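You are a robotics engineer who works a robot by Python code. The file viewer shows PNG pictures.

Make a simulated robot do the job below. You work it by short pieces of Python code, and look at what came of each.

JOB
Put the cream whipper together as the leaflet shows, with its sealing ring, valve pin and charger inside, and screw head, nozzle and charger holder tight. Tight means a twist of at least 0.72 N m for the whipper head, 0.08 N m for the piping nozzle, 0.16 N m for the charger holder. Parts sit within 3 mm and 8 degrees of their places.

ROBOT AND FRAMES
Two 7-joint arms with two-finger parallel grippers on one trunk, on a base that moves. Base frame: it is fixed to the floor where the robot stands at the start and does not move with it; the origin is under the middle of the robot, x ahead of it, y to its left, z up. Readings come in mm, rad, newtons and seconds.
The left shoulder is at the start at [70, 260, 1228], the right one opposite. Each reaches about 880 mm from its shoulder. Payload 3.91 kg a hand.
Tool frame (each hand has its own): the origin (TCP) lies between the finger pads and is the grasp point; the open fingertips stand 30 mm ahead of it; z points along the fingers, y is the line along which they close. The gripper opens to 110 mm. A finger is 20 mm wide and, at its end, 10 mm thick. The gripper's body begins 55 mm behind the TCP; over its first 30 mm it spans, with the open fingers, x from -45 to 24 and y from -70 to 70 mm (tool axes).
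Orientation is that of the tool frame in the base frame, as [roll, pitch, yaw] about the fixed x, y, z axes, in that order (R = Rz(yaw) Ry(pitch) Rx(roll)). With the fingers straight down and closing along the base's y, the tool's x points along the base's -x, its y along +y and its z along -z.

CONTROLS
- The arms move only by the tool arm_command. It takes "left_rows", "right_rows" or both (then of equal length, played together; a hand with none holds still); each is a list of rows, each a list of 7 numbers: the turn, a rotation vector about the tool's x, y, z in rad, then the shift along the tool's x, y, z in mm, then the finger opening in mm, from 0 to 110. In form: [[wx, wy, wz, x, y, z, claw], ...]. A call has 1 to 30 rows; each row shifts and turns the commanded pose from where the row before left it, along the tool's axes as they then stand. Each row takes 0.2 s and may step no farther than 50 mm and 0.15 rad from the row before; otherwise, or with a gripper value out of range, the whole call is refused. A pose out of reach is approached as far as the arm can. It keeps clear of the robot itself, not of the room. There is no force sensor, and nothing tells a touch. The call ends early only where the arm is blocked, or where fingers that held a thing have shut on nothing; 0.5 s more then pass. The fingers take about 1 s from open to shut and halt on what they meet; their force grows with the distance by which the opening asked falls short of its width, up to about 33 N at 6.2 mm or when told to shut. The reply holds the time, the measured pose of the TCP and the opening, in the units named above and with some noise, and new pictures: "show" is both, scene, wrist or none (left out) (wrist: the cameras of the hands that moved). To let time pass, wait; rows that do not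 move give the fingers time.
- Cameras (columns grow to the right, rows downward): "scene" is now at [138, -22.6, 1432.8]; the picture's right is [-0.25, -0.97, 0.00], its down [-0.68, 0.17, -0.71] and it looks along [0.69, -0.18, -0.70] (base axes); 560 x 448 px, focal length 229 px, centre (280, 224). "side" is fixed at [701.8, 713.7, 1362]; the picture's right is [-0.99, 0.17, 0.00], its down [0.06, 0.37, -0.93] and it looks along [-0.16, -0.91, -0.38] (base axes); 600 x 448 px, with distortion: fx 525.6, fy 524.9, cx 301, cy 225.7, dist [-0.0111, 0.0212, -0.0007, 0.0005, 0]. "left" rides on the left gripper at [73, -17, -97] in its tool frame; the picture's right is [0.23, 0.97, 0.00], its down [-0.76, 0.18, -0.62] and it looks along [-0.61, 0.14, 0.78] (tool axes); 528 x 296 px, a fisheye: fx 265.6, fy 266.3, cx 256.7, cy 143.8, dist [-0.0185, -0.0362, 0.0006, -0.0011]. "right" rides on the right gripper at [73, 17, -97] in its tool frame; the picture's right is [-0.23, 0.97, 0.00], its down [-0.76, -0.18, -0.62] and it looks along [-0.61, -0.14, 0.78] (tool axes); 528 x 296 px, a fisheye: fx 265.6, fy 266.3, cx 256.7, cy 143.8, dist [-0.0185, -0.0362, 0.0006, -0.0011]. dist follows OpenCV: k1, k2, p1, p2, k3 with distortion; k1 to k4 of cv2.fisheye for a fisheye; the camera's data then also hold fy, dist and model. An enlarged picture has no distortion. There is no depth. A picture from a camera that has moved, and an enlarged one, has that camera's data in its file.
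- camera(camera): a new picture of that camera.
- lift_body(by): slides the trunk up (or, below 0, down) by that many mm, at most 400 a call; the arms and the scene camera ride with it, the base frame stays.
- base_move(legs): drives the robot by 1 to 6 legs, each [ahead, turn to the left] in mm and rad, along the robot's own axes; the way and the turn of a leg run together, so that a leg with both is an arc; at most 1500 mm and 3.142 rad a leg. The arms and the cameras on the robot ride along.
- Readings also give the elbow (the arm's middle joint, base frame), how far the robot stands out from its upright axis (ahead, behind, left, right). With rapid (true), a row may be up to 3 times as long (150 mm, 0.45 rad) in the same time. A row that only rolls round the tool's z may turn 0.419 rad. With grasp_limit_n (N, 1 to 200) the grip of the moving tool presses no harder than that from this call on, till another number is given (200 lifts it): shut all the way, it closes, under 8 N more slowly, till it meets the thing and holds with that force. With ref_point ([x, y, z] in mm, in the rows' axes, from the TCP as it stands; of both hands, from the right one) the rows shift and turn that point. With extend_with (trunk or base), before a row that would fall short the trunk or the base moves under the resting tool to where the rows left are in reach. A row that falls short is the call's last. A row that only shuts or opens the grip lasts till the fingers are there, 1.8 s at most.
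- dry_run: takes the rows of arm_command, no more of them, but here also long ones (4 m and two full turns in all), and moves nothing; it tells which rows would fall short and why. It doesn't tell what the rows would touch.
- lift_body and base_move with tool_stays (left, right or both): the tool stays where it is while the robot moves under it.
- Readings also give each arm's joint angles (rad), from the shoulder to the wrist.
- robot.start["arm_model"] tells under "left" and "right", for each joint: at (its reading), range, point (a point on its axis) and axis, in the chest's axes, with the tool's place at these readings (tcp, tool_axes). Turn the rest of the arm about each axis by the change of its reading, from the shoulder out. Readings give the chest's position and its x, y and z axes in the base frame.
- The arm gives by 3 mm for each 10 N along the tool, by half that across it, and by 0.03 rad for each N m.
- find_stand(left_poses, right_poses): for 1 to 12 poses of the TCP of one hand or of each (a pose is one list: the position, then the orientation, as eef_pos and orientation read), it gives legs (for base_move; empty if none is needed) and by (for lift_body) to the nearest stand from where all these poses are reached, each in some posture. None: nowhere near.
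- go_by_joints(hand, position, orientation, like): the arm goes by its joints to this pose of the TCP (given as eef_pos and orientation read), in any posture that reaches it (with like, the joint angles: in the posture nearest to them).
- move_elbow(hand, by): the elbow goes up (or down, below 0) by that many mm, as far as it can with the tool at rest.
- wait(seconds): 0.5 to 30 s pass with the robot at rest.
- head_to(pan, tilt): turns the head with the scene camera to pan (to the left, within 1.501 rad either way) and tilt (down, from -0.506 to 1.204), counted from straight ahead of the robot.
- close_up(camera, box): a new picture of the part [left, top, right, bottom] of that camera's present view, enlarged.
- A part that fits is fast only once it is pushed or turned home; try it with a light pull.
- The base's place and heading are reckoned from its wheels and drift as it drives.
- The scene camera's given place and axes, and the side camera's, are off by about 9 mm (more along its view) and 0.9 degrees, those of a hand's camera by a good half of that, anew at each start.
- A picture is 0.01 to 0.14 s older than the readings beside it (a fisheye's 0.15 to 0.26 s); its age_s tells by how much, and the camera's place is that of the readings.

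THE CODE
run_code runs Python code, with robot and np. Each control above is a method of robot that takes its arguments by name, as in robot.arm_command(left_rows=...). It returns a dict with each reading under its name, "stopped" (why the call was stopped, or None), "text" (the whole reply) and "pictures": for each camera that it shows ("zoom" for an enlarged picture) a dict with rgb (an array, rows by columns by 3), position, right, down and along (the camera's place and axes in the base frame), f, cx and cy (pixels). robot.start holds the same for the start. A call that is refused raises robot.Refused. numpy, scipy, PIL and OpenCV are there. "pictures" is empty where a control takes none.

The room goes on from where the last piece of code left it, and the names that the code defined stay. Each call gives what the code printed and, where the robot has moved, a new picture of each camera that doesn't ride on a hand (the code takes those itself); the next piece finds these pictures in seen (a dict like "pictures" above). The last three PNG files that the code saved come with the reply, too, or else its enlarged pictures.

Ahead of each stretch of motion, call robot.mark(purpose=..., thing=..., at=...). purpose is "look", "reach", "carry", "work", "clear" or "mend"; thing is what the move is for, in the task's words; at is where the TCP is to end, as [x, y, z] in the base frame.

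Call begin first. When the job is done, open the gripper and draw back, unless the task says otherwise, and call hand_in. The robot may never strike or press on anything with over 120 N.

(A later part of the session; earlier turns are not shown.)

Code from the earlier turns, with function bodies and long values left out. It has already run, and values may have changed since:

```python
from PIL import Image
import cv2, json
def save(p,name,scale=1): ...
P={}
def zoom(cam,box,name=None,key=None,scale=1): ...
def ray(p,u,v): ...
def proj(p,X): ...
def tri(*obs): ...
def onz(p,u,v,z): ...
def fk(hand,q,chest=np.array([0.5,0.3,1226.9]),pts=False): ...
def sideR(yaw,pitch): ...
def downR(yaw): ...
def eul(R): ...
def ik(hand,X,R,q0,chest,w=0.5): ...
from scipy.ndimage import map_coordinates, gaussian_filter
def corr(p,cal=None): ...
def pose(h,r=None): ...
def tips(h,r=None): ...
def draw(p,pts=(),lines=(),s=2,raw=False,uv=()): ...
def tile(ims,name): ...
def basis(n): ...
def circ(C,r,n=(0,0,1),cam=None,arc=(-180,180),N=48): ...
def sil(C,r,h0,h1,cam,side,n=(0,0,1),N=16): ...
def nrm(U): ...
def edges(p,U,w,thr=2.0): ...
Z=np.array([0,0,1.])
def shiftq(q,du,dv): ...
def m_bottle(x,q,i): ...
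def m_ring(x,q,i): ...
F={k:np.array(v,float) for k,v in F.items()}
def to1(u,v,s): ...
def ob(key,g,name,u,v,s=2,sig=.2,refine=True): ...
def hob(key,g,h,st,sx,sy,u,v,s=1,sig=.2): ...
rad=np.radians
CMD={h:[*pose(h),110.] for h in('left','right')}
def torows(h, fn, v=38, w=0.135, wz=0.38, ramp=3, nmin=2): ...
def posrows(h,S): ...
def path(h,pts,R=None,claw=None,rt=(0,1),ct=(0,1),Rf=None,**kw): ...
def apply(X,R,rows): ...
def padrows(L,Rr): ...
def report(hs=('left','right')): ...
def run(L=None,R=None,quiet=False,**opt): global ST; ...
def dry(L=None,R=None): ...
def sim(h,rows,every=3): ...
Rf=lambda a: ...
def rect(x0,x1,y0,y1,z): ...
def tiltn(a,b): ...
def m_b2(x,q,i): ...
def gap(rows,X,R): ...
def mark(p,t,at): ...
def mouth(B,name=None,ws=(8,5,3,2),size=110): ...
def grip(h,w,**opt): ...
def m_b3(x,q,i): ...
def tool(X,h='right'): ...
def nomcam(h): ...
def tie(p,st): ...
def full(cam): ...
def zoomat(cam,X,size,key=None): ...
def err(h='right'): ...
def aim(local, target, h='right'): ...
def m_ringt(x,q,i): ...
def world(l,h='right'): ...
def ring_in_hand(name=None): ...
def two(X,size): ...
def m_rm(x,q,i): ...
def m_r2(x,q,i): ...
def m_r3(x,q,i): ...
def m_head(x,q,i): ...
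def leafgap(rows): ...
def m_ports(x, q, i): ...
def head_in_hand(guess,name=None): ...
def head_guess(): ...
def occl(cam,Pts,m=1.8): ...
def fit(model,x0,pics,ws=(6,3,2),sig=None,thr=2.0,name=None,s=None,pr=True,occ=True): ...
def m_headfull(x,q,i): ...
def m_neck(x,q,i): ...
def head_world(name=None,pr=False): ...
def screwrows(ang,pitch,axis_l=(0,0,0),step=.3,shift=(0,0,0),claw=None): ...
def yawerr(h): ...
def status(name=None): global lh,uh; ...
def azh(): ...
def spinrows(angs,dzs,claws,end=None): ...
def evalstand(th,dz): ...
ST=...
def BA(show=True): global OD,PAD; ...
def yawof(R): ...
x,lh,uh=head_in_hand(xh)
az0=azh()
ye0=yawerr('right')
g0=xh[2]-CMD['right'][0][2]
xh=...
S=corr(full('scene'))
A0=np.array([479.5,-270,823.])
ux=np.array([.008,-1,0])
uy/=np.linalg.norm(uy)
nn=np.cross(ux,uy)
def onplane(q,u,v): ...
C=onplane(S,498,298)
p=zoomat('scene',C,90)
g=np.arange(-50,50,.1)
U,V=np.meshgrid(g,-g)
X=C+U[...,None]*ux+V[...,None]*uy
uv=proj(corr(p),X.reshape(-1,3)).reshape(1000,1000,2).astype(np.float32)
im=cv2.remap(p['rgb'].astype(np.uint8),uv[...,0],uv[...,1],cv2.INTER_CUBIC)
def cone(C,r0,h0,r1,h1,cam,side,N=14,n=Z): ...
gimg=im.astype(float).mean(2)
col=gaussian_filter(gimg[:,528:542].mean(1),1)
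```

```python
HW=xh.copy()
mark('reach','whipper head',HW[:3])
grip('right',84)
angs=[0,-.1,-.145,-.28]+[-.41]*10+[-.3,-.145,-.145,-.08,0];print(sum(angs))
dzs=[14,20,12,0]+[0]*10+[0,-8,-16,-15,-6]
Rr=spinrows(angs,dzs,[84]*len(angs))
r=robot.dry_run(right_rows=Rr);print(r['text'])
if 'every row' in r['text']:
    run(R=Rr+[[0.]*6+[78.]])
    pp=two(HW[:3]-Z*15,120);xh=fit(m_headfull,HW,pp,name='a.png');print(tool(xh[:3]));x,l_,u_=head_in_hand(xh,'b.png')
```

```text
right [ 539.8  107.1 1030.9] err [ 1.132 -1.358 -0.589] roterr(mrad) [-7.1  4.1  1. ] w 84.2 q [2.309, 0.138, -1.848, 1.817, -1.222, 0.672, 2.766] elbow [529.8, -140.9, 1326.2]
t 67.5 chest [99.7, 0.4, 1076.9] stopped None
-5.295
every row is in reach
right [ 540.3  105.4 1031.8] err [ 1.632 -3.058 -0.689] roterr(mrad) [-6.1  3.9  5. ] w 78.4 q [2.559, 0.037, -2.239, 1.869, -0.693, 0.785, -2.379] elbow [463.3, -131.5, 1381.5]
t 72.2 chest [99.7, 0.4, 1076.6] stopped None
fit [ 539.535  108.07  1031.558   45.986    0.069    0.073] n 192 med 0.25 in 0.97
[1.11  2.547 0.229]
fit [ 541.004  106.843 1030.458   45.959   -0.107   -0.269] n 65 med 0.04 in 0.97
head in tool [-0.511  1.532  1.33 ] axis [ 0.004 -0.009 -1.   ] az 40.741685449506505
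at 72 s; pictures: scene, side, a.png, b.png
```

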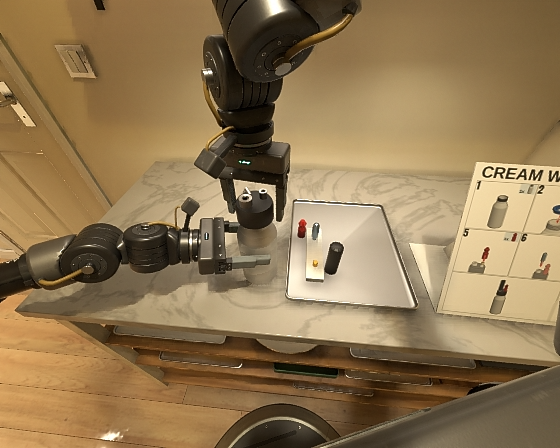

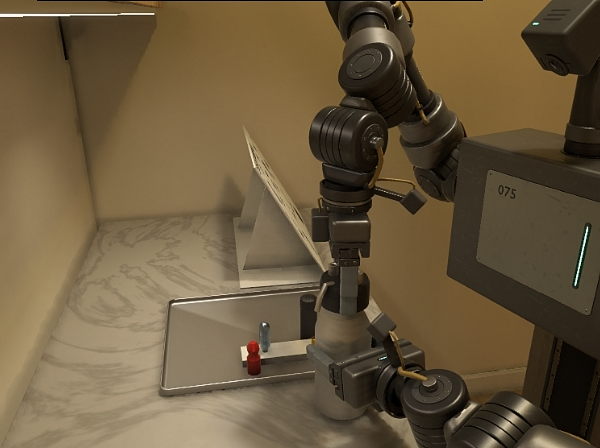

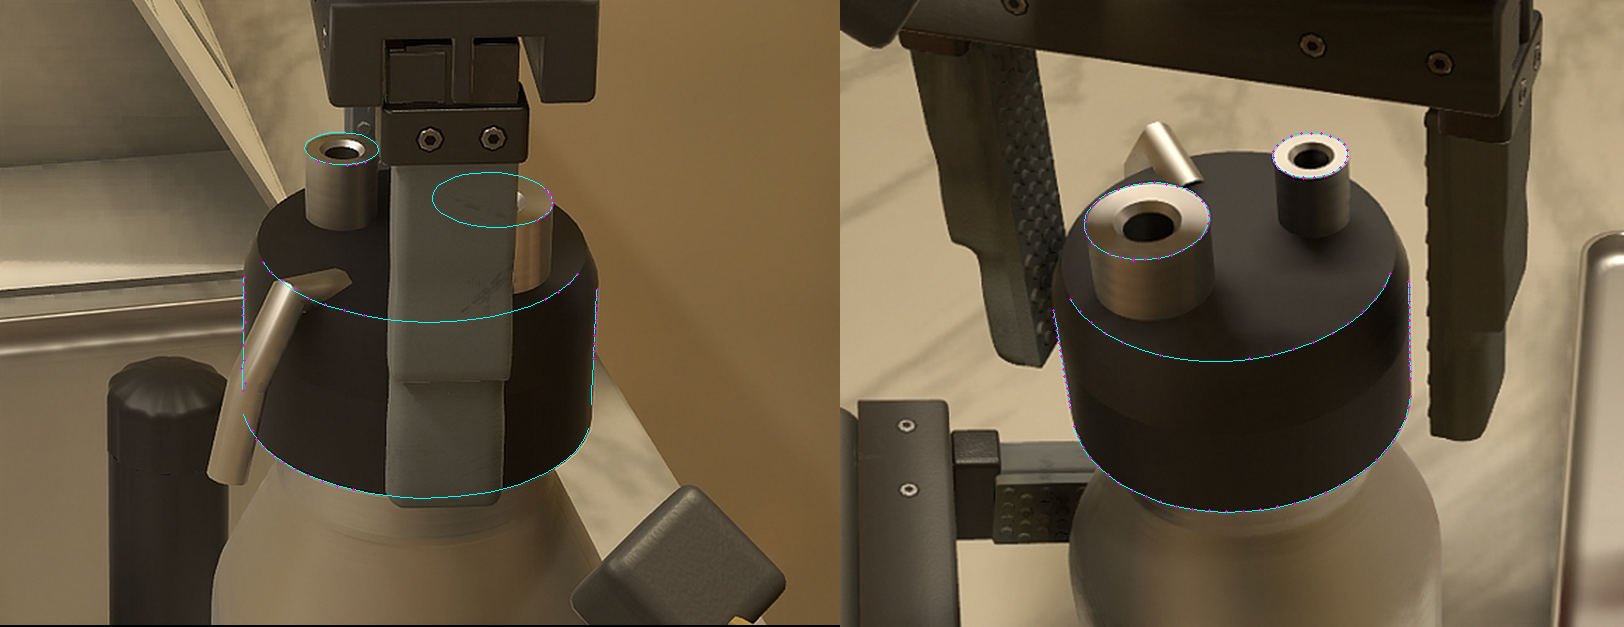

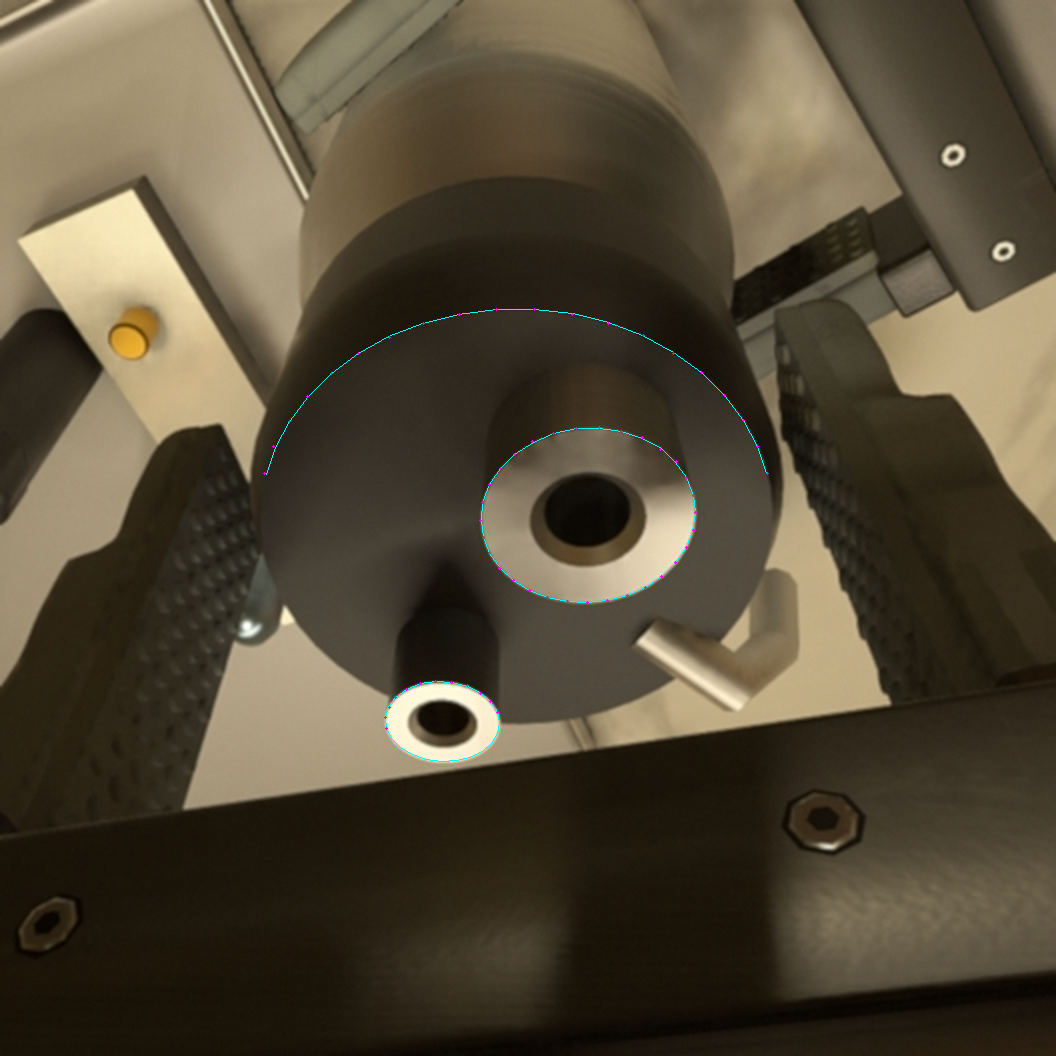

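```python
run(R=[[0,0,0,0,1.6,0,74],[0,0,0,0,0,0,0]],grasp_limit_n=22)
x,lh,uh=head_in_hand(xh);xh=head_world()
az0=azh();ye0=yawerr('right');yl0=yawerr('left');print(ye0,yl0)
g0=xh[2]-CMD['right'][0][2]
mark('work','whipper head',CMD['right'][0]-Z*1.5)
for k in range(8):
    run(R=screwrows(.62,3.1,(lh[0]+.3,0),step=.31),quiet=True);print(k,ST['right_joint angles'],ST['right_gripper_width']);xh=status('a.png')
    if ST['stopped'] or yawerr('right')>12 or abs(azh()-az0)>1.2 or abs(xh[2]-CMD['right'][0][2]-g0)>2.5: break
report()
```

```text
right [ 538.6  107.6 1032.5] err [-0.288 -2.443  0.011] roterr(mrad) [-5.   4.7  5. ] w 67.7 q [2.555, 0.031, -2.239, 1.862, -0.693, 0.791, -2.379] elbow [460.7, -130.3, 1382.0]
t 73.3 chest [99.6, 0.4, 1076.6] stopped None
fit [ 539.742  107.059 1031.632   45.966    0.32    -0.202] n 63 med 0.19 in 1.0
head in tool [-1.207 -0.38   0.866] axis [ 0.001 -0.007 -1.   ] az 40.722029852475444
HEAD [ 539.703  108.458 1031.615] az 131.69 tilt [0.227 0.312] | cmd z 1032.49 gap -0.87
4.996795026897892 -3.9789176371236206
0 [2.506, 0.063, -2.152, 1.857, -0.813, 0.764, -1.791] 67.7
fit [ 538.796  106.806 1031.501   33.545   -0.772    0.038] n 63 med 0.03 in 1.0
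head in tool [-1.255 -0.318  0.803] axis [ 0.004 -0.009 -1.   ] az 40.664515949507674
HEAD [ 539.183  108.209 1031.248] az 96.35 tilt [0.028 0.37 ] | cmd z 1032.18 gap -0.94
yaw err R 3.0 L -2.2 Lpos [536.0, 119.6, 923.8]
1 [2.452, 0.091, -2.07, 1.841, -0.929, 0.745, -1.21] 67.7
fit [ 539.76   106.73  1031.449   21.079    0.237    0.141] n 61 med 0.21 in 0.97
head in tool [-1.218 -0.377  0.755] axis [-0.    -0.005 -1.   ] az 40.739533928968
HEAD [ 539.776  108.285 1030.933] az 60.53 tilt [0.073 0.383] | cmd z 1031.88 gap -0.94
yaw err R 1.0 L -4.1 Lpos [536.3, 119.6, 923.8]
2 [2.414, 0.105, -2.014, 1.834, -1.005, 0.724, -0.613] 67.7
fit [ 539.46   107.253 1031.113    8.703    0.023    0.283] n 60 med 0.05 in 0.97
head in tool [-1.338 -0.422  0.895] axis [-0.001 -0.006 -1.   ] az 40.78503640966032
HEAD [ 539.762  108.77  1030.701] az 25.17 tilt [-0.122  0.565] | cmd z 1031.57 gap -0.87
yaw err R 3.0 L -2.1 Lpos [536.2, 119.8, 923.8]
3 [2.361, 0.122, -1.936, 1.822, -1.112, 0.698, -0.021] 67.7
fit [ 539.74   107.832 1029.789   -3.866    0.44     0.365] n 61 med 0.19 in 0.95
head in tool [-1.394 -0.494  0.919] axis [ 0.001 -0.003 -1.   ] az 40.984482658264646
HEAD [ 539.914  109.053 1030.519] az -10.31 tilt [0.382 0.545] | cmd z 1031.27 gap -0.75
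yaw err R -2.0 L -4.8 Lpos [536.8, 119.7, 923.5]
4 [2.323, 0.133, -1.874, 1.819, -1.189, 0.672, 0.583] 67.7
fit [ 538.89   109.364 1029.085  -16.151   -0.243    0.765] n 62 med 0.2 in 0.95
head in tool [-1.361 -0.435  0.912] axis [-0.001 -0.006 -1.   ] az 40.654034743510586
HEAD [ 539.216  109.001 1030.374] az -46.08 tilt [0.389 0.85 ] | cmd z 1030.96 gap -0.59
yaw err R -2.0 L -3.0 Lpos [536.5, 119.5, 923.5]
5 [2.323, 0.136, -1.874, 1.822, -1.189, 0.672, 1.199] 67.7
fit [ 540.236  107.593 1028.939  -28.431    0.159    0.783] n 63 med 0.05 in 0.98
head in tool [-1.36  -0.405  0.857] axis [-0.001 -0.008 -1.   ] az 40.7103169615584
HEAD [ 539.663  108.98  1029.963] az -81.4 tilt [0.313 0.944] | cmd z 1030.65 gap -0.69
yaw err R 5.0 L -4.9 Lpos [536.6, 119.4, 923.5]
6 [2.321, 0.136, -1.868, 1.826, -1.194, 0.668, 1.826] 67.7
fit [ 540.586  107.815 1028.175  -40.934    0.187    0.717] n 57 med 0.03 in 0.96
head in tool [-1.359 -0.412  0.821] axis [-0.004 -0.004 -1.   ] az 40.664197540636344
HEAD [ 539.685  109.009 1029.626] az -117.38 tilt [-0.305  0.701] | cmd z 1030.35 gap -0.72
yaw err R -1.0 L -4.9 Lpos [536.5, 119.5, 923.5]
7 [2.311, 0.134, -1.852, 1.819, -1.22, 0.668, 2.429] 67.7
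fit [ 541.193  107.863 1027.822  -53.243    0.417    1.139] n 60 med 0.2 in 0.97
head in tool [-1.325 -0.43   0.87 ] axis [-0.004 -0.005 -1.   ] az 40.747787407981775
HEAD [ 540.018  109.3   1029.387] az -152.32 tilt [0.212 0.966] | cmd z 1030.04 gap -0.65
yaw err R 5.0 L -2.7 Lpos [536.6, 119.6, 923.6]
left [536.6 119.6 923.6] err [ 0.8  0.2 -0.1] roterr(mrad) [-0.   6.1 -2.7] w 79.4 q [1.274, 0.599, -1.529, 2.026, -0.209, 0.127, -1.869] elbow [307.6, 553.2, 981.0]
right [ 540.3  106.8 1028.7] err [ 0.948 -1.998 -1.342] roterr(mrad) [-9.5 -2.2  5. ] w 67.7 q [2.311, 0.134, -1.852, 1.819, -1.22, 0.668, 2.429] elbow [531.2, -139.5, 1325.4]
t 80.2 chest [100.6, 0.6, 1077.7] stopped None
at 80 s; pictures: scene, side, a.png
```

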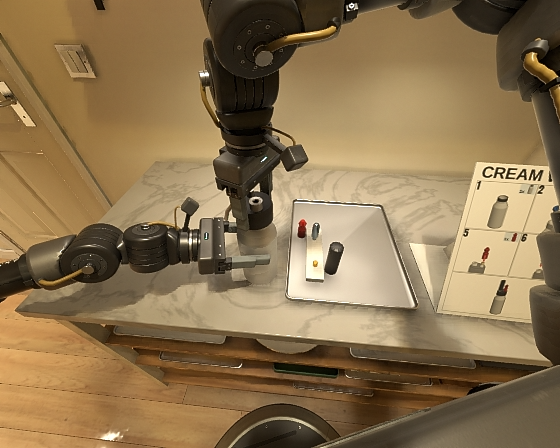

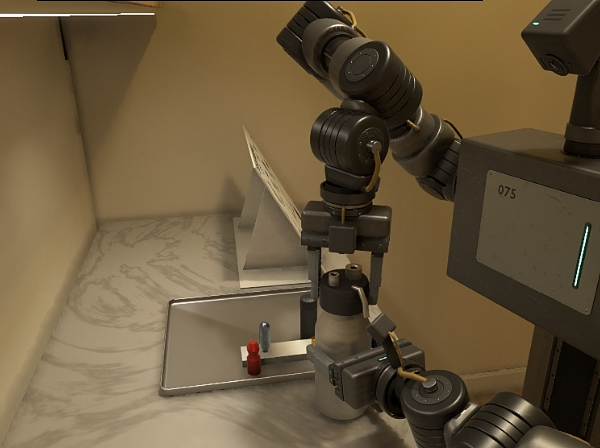

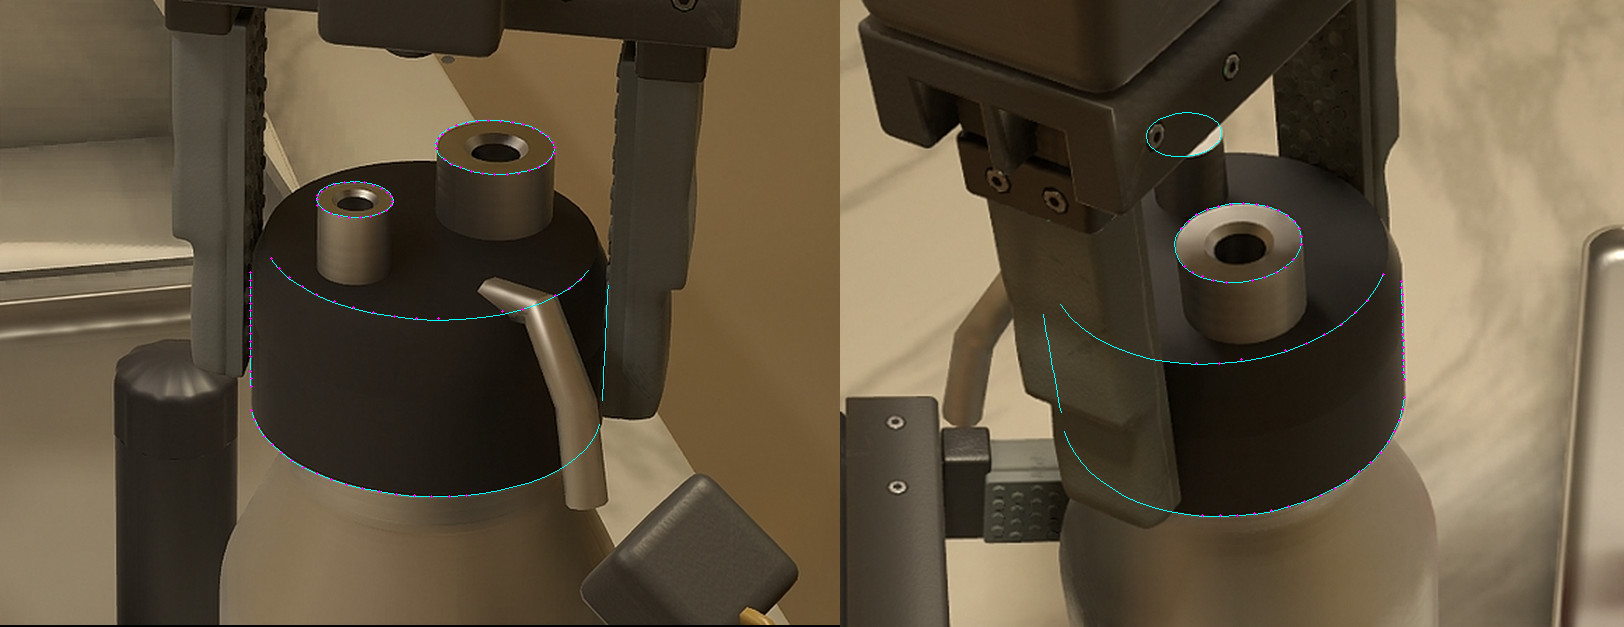

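```python
run(R=screwrows(.5,3.0,(lh[0]+.3,0),step=.31));xh=status('a.png')
```

```text
right [ 539.   107.2 1028.9] err [ 0.057 -1.899 -0.903] roterr(mrad) [-5.  -2.8  4. ] w 67.7 q [2.278, 0.141, -1.801, 1.815, -1.276, 0.648, 2.922] elbow [541.1, -141.3, 1317.9]
t 81.1 chest [100.6, 0.3, 1077.7] stopped None
fit [ 540.314  107.742 1027.977   62.359    0.208    0.356] n 59 med 0.03 in 0.97
head in tool [-1.36  -0.412  0.924] axis [-0.003 -0.004 -1.   ] az 40.86614234140938
HEAD [ 539.629  108.651 1029.089] az 179.84 tilt [0.343 0.785] | cmd z 1029.8 gap -0.71
yaw err R 4.0 L -0.9 Lpos [536.6, 119.4, 923.5]
at 81 s; pictures: scene, side, a.png
```

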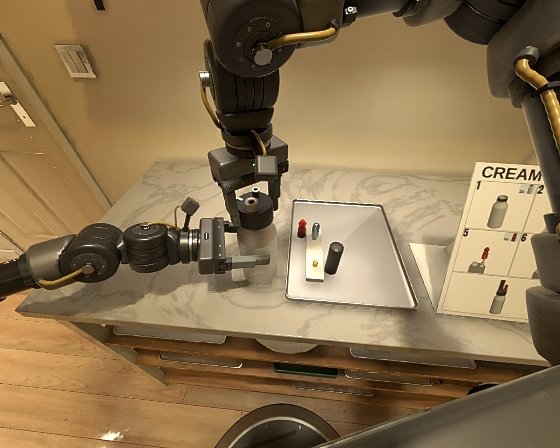

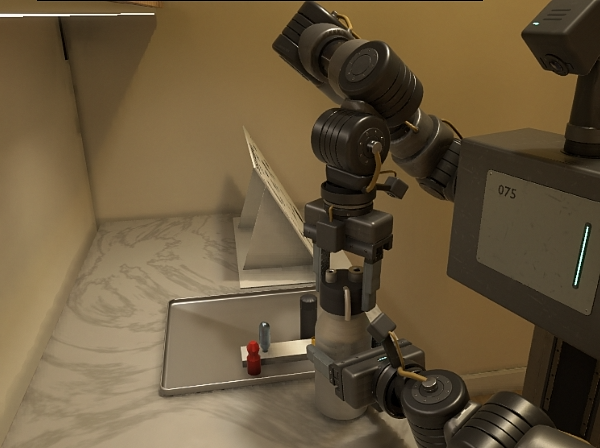

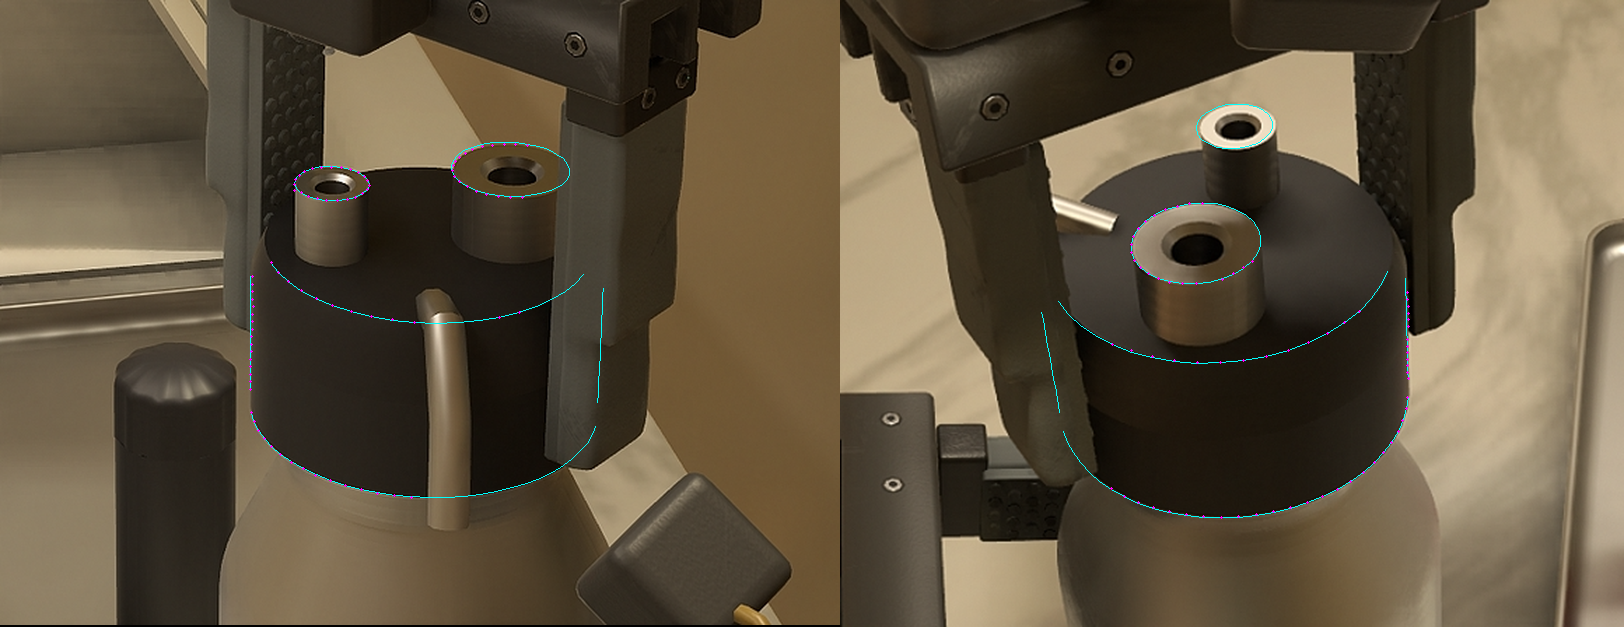

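```python
HW=xh.copy()
mark('reach','whipper head',HW[:3])
grip('right',84,quiet=True)
angs=[0,-.1,-.145,-.28]+[-.41]*8+[-.38,-.145,-.145,-.08,0];print(sum(angs))
dzs=[14,20,12,0]+[0]*8+[0,-8,-16,-15,-6]
Rr=spinrows(angs,dzs,[84]*len(angs));Rr[1][3]-=1.0
r=robot.dry_run(right_rows=Rr);print(r['text'])
if 'every row' in r['text']:
    run(R=Rr+[[0.]*6+[78.]])
    x,l_,u_=head_in_hand(HW,'b.png')
    if np.abs(l_[:2]).max()<3.5:
        run(R=[[0,0,0,float(l_[0]+.3),float(l_[1]+.4),0,74],[0,0,0,0,0,0,0]],grasp_limit_n=22)
        x,lh,uh=head_in_hand(HW);xh=head_world()
        az0=azh();print(yawerr('right'),yawerr('left'));g0=xh[2]-CMD['right'][0][2]
        mark('work','whipper head',CMD['right'][0]-Z*1.5)
        for k in range(4):
            run(R=screwrows(1.1,3.0,(lh[0]+.3,0),step=.28),quiet=True);print(k,ST['right_joint angles'],ST['right_gripper_width']);xh=status('a.png')
            if ST['stopped'] or yawerr('right')>12 or abs(azh()-az0)>1.2 or abs(xh[2]-CMD['right'][0][2]-g0)>2.5: break
        report()
```

```text
-4.555
every row is in reach
right [ 539.6  108.3 1028.3] err [-0.117 -1.433 -2.503] roterr(mrad) [-5.8  1.9  4. ] w 77.6 q [2.538, 0.04, -2.22, 1.864, -0.721, 0.775, -1.48] elbow [467.8, -131.9, 1379.2]
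t 86.2 chest [100.6, 0.5, 1077.9] stopped None
fit [ 539.766  107.754 1028.972   62.639   -1.206    0.108] n 64 med 0.04 in 0.97
head in tool [-0.558 -0.137 -0.669] axis [ 0.003 -0.014 -1.   ] az -58.955760114148006
right [ 540.9  108.6 1027.6] err [ 0.825 -1.042 -3.203] roterr(mrad) [-6.4  5.   5. ] w 67.5 q [2.536, 0.038, -2.222, 1.859, -0.723, 0.778, -1.484] elbow [471.4, -125.8, 1377.7]
t 87.2 chest [100.7, 0.6, 1077.8] stopped None
fit [ 540.886  107.985 1027.725   62.68    -0.832    0.479] n 65 med 0.17 in 0.98
head in tool [-0.523 -0.325 -0.121] axis [ 0.005 -0.012 -1.   ] az -59.01573251197043
HEAD [ 540.348  108.885 1029.082] az 178.89 tilt [-0.113  0.276] | cmd z 1030.8 gap -1.72
4.974212691423107 0.22472914246081446
0 [2.443, 0.093, -2.068, 1.843, -0.934, 0.738, -0.452] 67.5
fit [ 540.738  108.141 1027.937   40.577   -0.625    0.348] n 63 med 0.16 in 0.92
head in tool [-0.52  -0.336 -0.033] axis [-0.005 -0.011 -1.   ] az -58.66291428620499
HEAD [ 540.317  108.692 1029.342] az 116.18 tilt [0.069 0.535] | cmd z 1030.28 gap -0.94
yaw err R 6.0 L -3.9 Lpos [536.2, 118.0, 925.5]
1 [2.37, 0.12, -1.955, 1.831, -1.086, 0.702, 0.607] 67.5
fit [ 541.229  108.022 1026.687   18.67     0.282    1.713] n 62 med 0.19 in 0.94
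head in tool [-0.499 -0.276 -0.085] axis [-0.004 -0.015 -1.   ] az -58.8725502449509
HEAD [ 540.439  108.784 1028.427] az 53.24 tilt [0.929 0.494] | cmd z 1029.75 gap -1.33
yaw err R 7.0 L -11.5 Lpos [536.2, 118.1, 925.0]
2 [2.306, 0.136, -1.85, 1.813, -1.223, 0.67, 1.649] 67.6
fit [ 539.596  109.723 1026.823   -2.705    1.488   -3.956] n 36 med 0.34 in 0.75
head in tool [-2.377 -0.884  1.355] axis [ 0.049  0.007 -0.999] az -59.57380280657715
HEAD [ 539.009  109.207 1028.695] az -9.11 tilt [0.244 2.46 ] | cmd z 1029.23 gap -0.53
yaw err R 26.0 L -26.8 Lpos [534.8, 119.0, 924.7]
left [534.8 119.  924.7] err [-1.  -0.4  1. ] roterr(mrad) [ -2.3   3.7 -26.8] w 78.4 q [1.278, 0.597, -1.529, 2.012, -0.215, 0.162, -1.876] elbow [304.9, 555.6, 981.7]
right [ 539.7  107.2 1028.2] err [-0.582 -2.064 -1.027] roterr(mrad) [-8.6  2.6 26. ] w 67.6 q [2.306, 0.136, -1.85, 1.813, -1.223, 0.67, 1.649] elbow [531.4, -141.3, 1325.7]
t 92.2 chest [99.5, 1.0, 1077.7] stopped None
at 92 s; pictures: scene, side, b.png, a.png
```

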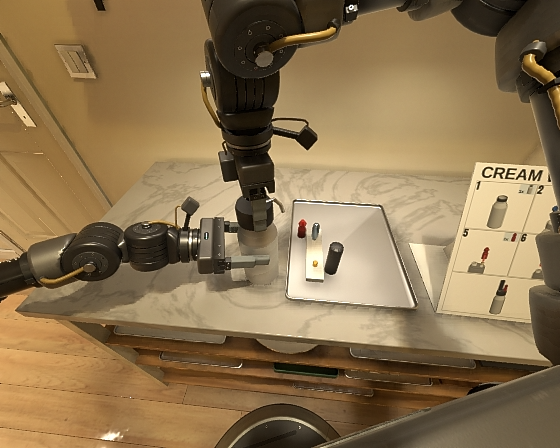

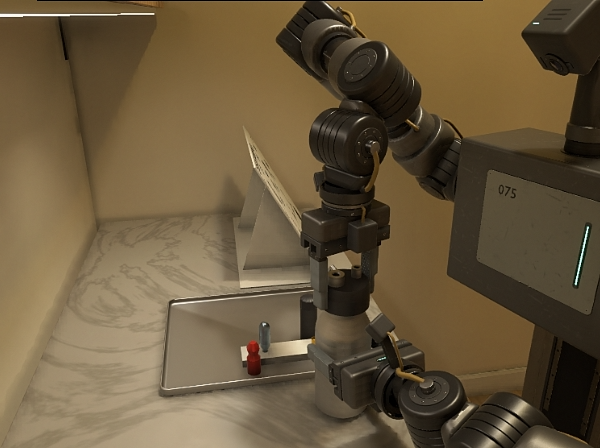

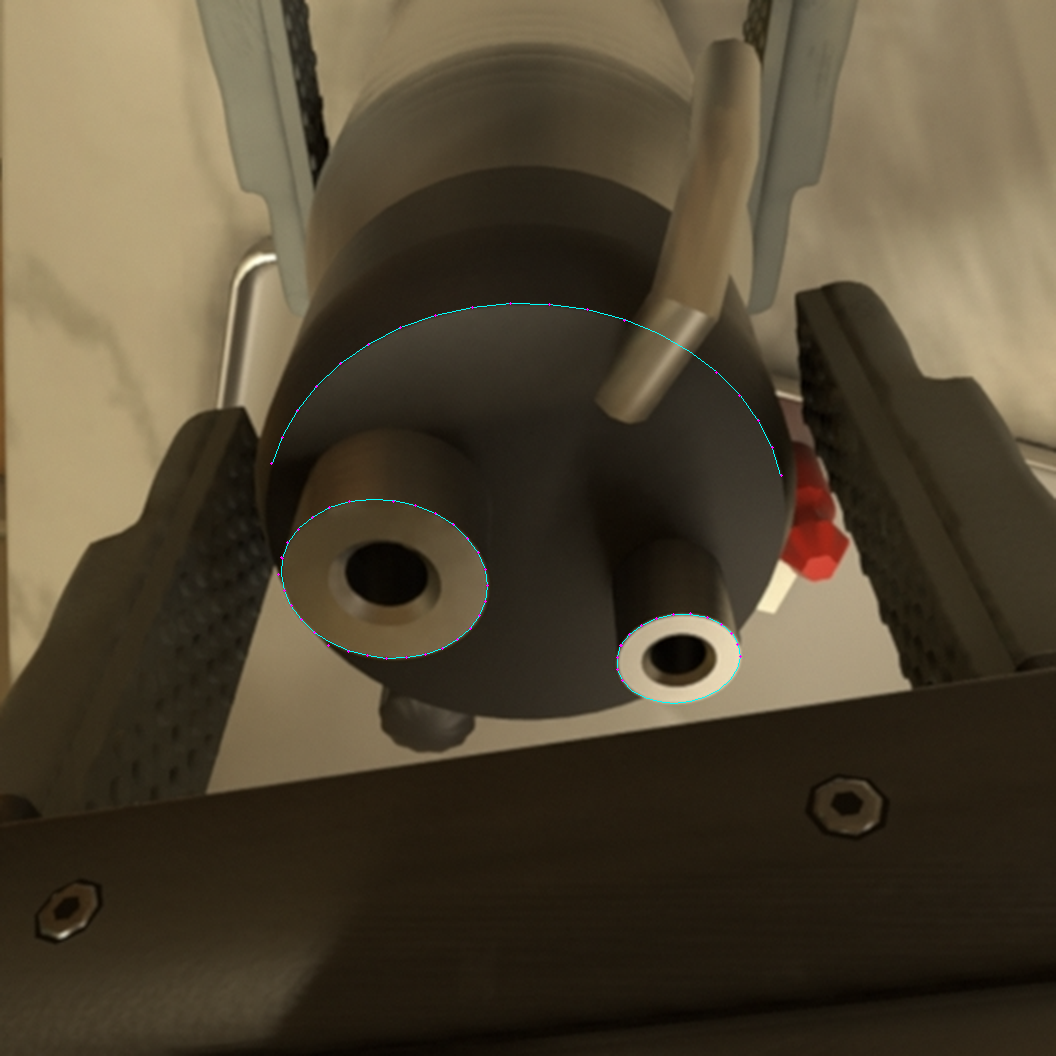

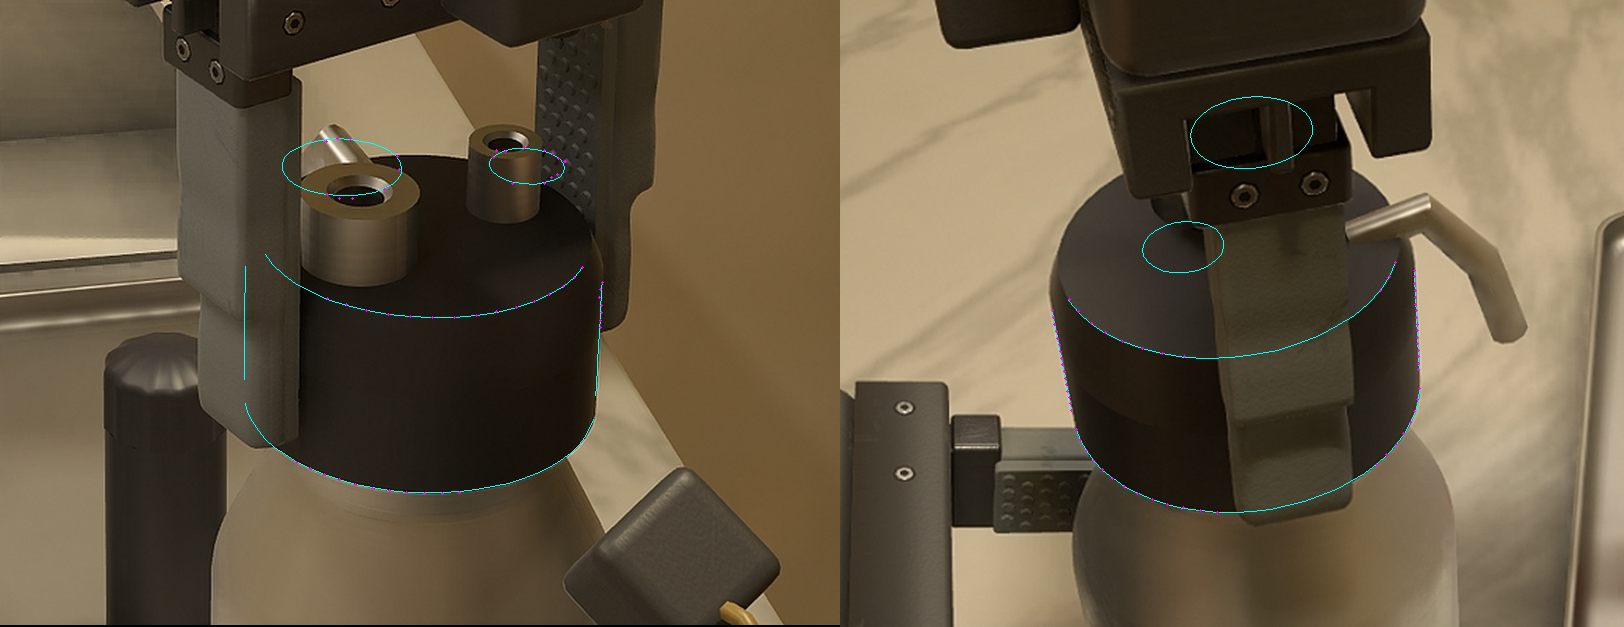

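```python
def find_head(C,az0,name=None,span=40):
    p=zoomat('right',C,110);q=corr(p);best=[]
    for a in np.arange(az0-span,az0+span+1,2.):
        sc_=0
        for L in m_ports(np.r_[C,20*rad(a)],q,0):
            U=proj(q,L);E,N,ok=edges(p,U,3,4);sc_+=ok.sum()
        best.append((sc_,a))
    a=max(best)[1];return head_in_hand([*C,20*rad(a),0,0],name)
x,lh,uh=find_head(world([-.5,-.3,0]),20,'a.png');xh=head_world()
mark('work','whipper head',CMD['right'][0]-Z*1)
grip('right',0,grasp_limit_n=200);print(yawerr('right'),yawerr('left'))
run(R=screwrows(.24,3.0,(0,0),step=.06,shift=(0,0,-1)))
print(yawerr('right'),yawerr('left'));report(['left'])
x,lh,uh=find_head(world([-.5,-.3,0]),15,'a.png');xh=head_world('b.png')
```

```text
fit [ 539.325  108.759 1026.752    8.599    0.003    2.849] n 71 med 0.19 in 0.99
head in tool [-1.593 -0.263  1.435] axis [-0.019 -0.005 -1.   ] az -91.95755902099566
HEAD [ 539.109  109.216 1028.587] az 24.51 tilt [-0.058  2.255] | cmd z 1029.23 gap -0.64
right [ 540.   107.1 1028.2] err [-0.282 -2.164 -1.027] roterr(mrad) [-7.8  6.1 24. ] w 67.5 q [2.304, 0.138, -1.85, 1.813, -1.222, 0.67, 1.651] elbow [533.9, -139.3, 1323.4]
t 92.7 chest [99.5, 0.8, 1077.7] stopped None
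23.963950176252546 -24.742112871298584
right [ 537.3  108.7 1028. ] err [-2.982 -0.564 -0.113] roterr(mrad) [-3.2  8.2 37. ] w 66.7 q [2.325, 0.133, -1.88, 1.82, -1.176, 0.681, 1.894] elbow [531.0, -142.6, 1331.6]
t 93.9 chest [99.4, 0.5, 1077.6] stopped None
36.97679680358633 -38.63293906410355
left [534.  118.3 924.9] err [-1.8 -1.1  1.2] roterr(mrad) [ -1.1   6.5 -38.6] w 78.9 q [1.281, 0.592, -1.531, 2.007, -0.22, 0.169, -1.873] elbow [307.9, 554.2, 985.5]
t 93.9 chest [99.4, 0.5, 1077.6] stopped None
fit [ 537.186  110.745 1026.568    6.518    0.447    2.604] n 67 med 0.05 in 0.99
head in tool [-2.038 -0.239  1.426] axis [-0.023 -0.    -1.   ] az -99.11668767659587
HEAD [ 538.263  110.373 1028.565] az 19.14 tilt [0.05  2.652] | cmd z 1028.11 gap 0.45
at 94 s; pictures: scene, side, a.png, b.png
```

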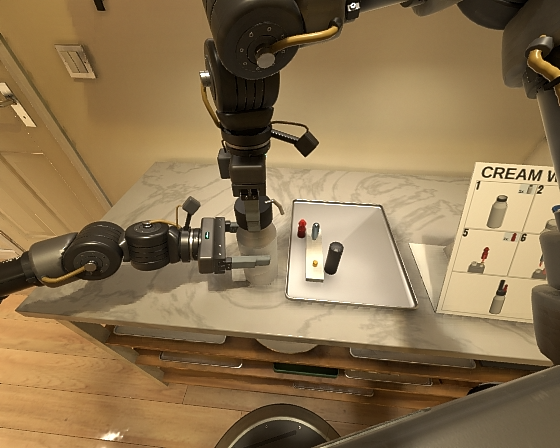

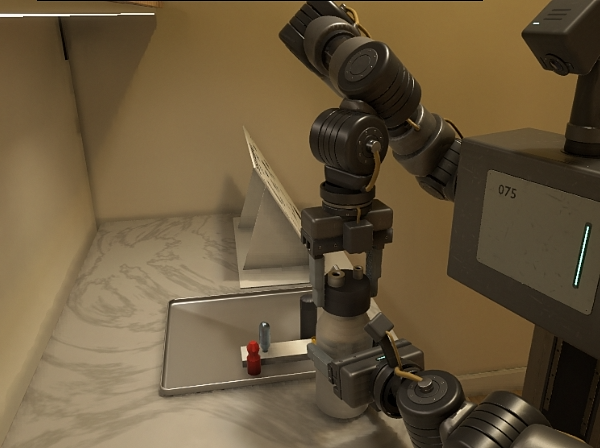

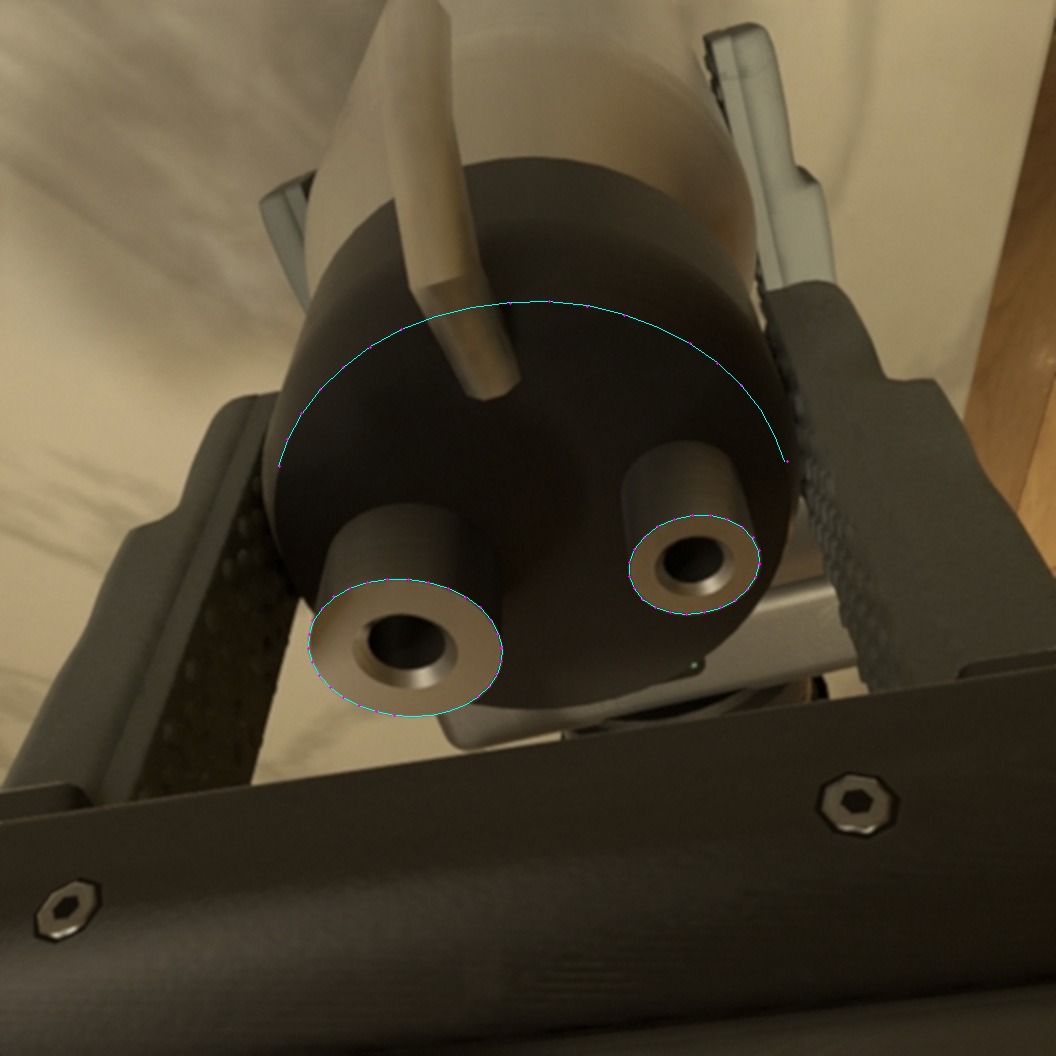

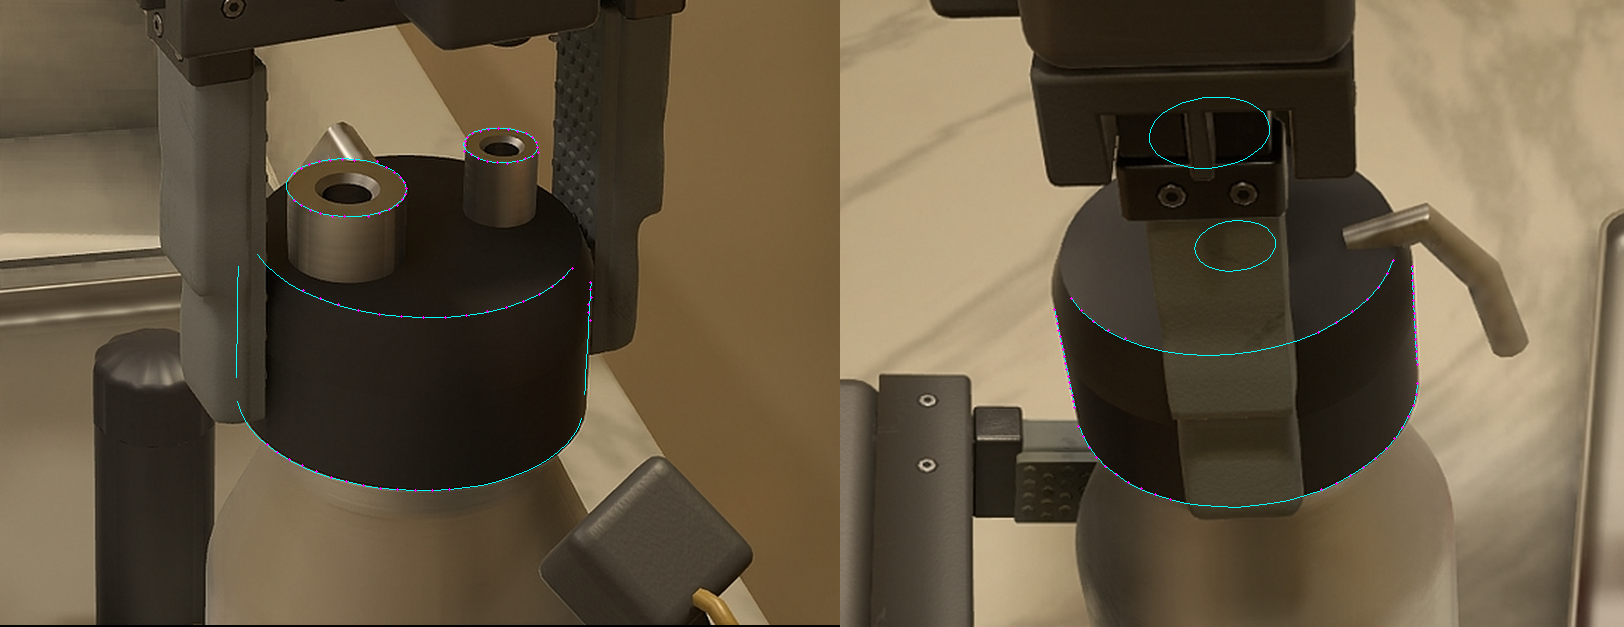

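```python
HW=xh.copy()
mark('clear','whipper head',CMD['right'][0]+Z*50)
run(R=[[0,0,-.05,0,0,0,0],[0.]*6+[82.]]);report(['left'])
pp=two(HW[:3]-Z*15,120);xh=fit(m_headfull,HW,pp,ws=(10,5,2),name='a.png')
x,l_,u_=head_in_hand(xh)
draw(zoomat('side',[540,108,850],160),lines=[circ([540,108,820],39)]).save('b.png')
```

```text
right [ 541.3  108.4 1027.7] err [ 1.018 -0.864 -0.413] roterr(mrad) [-2.   5.3 -0. ] w 82.0 q [2.321, 0.134, -1.883, 1.819, -1.178, 0.675, 1.876] elbow [531.1, -141.7, 1329.6]
t 95.1 chest [99.6, 0.7, 1077.6] stopped None
left [535.7 119.2 923.7] err [-0.1 -0.2  0. ] roterr(mrad) [ 1.1 -0.2 -1. ] w 78.9 q [1.272, 0.597, -1.529, 2.028, -0.209, 0.12, -1.876] elbow [307.1, 555.6, 982.4]
t 95.1 chest [99.6, 0.7, 1077.6] stopped None
fit [ 538.478  110.61  1028.567    7.11    -0.148    2.457] n 182 med 0.25 in 0.93
fit [ 539.309  110.872 1026.917    7.206   -0.068    2.172] n 65 med 0.14 in 0.95
head in tool [-2.789  1.513  0.789] axis [-0.02   0.002 -1.   ] az -100.34255607190767
at 95 s; pictures: scene, side, a.png, b.png
```

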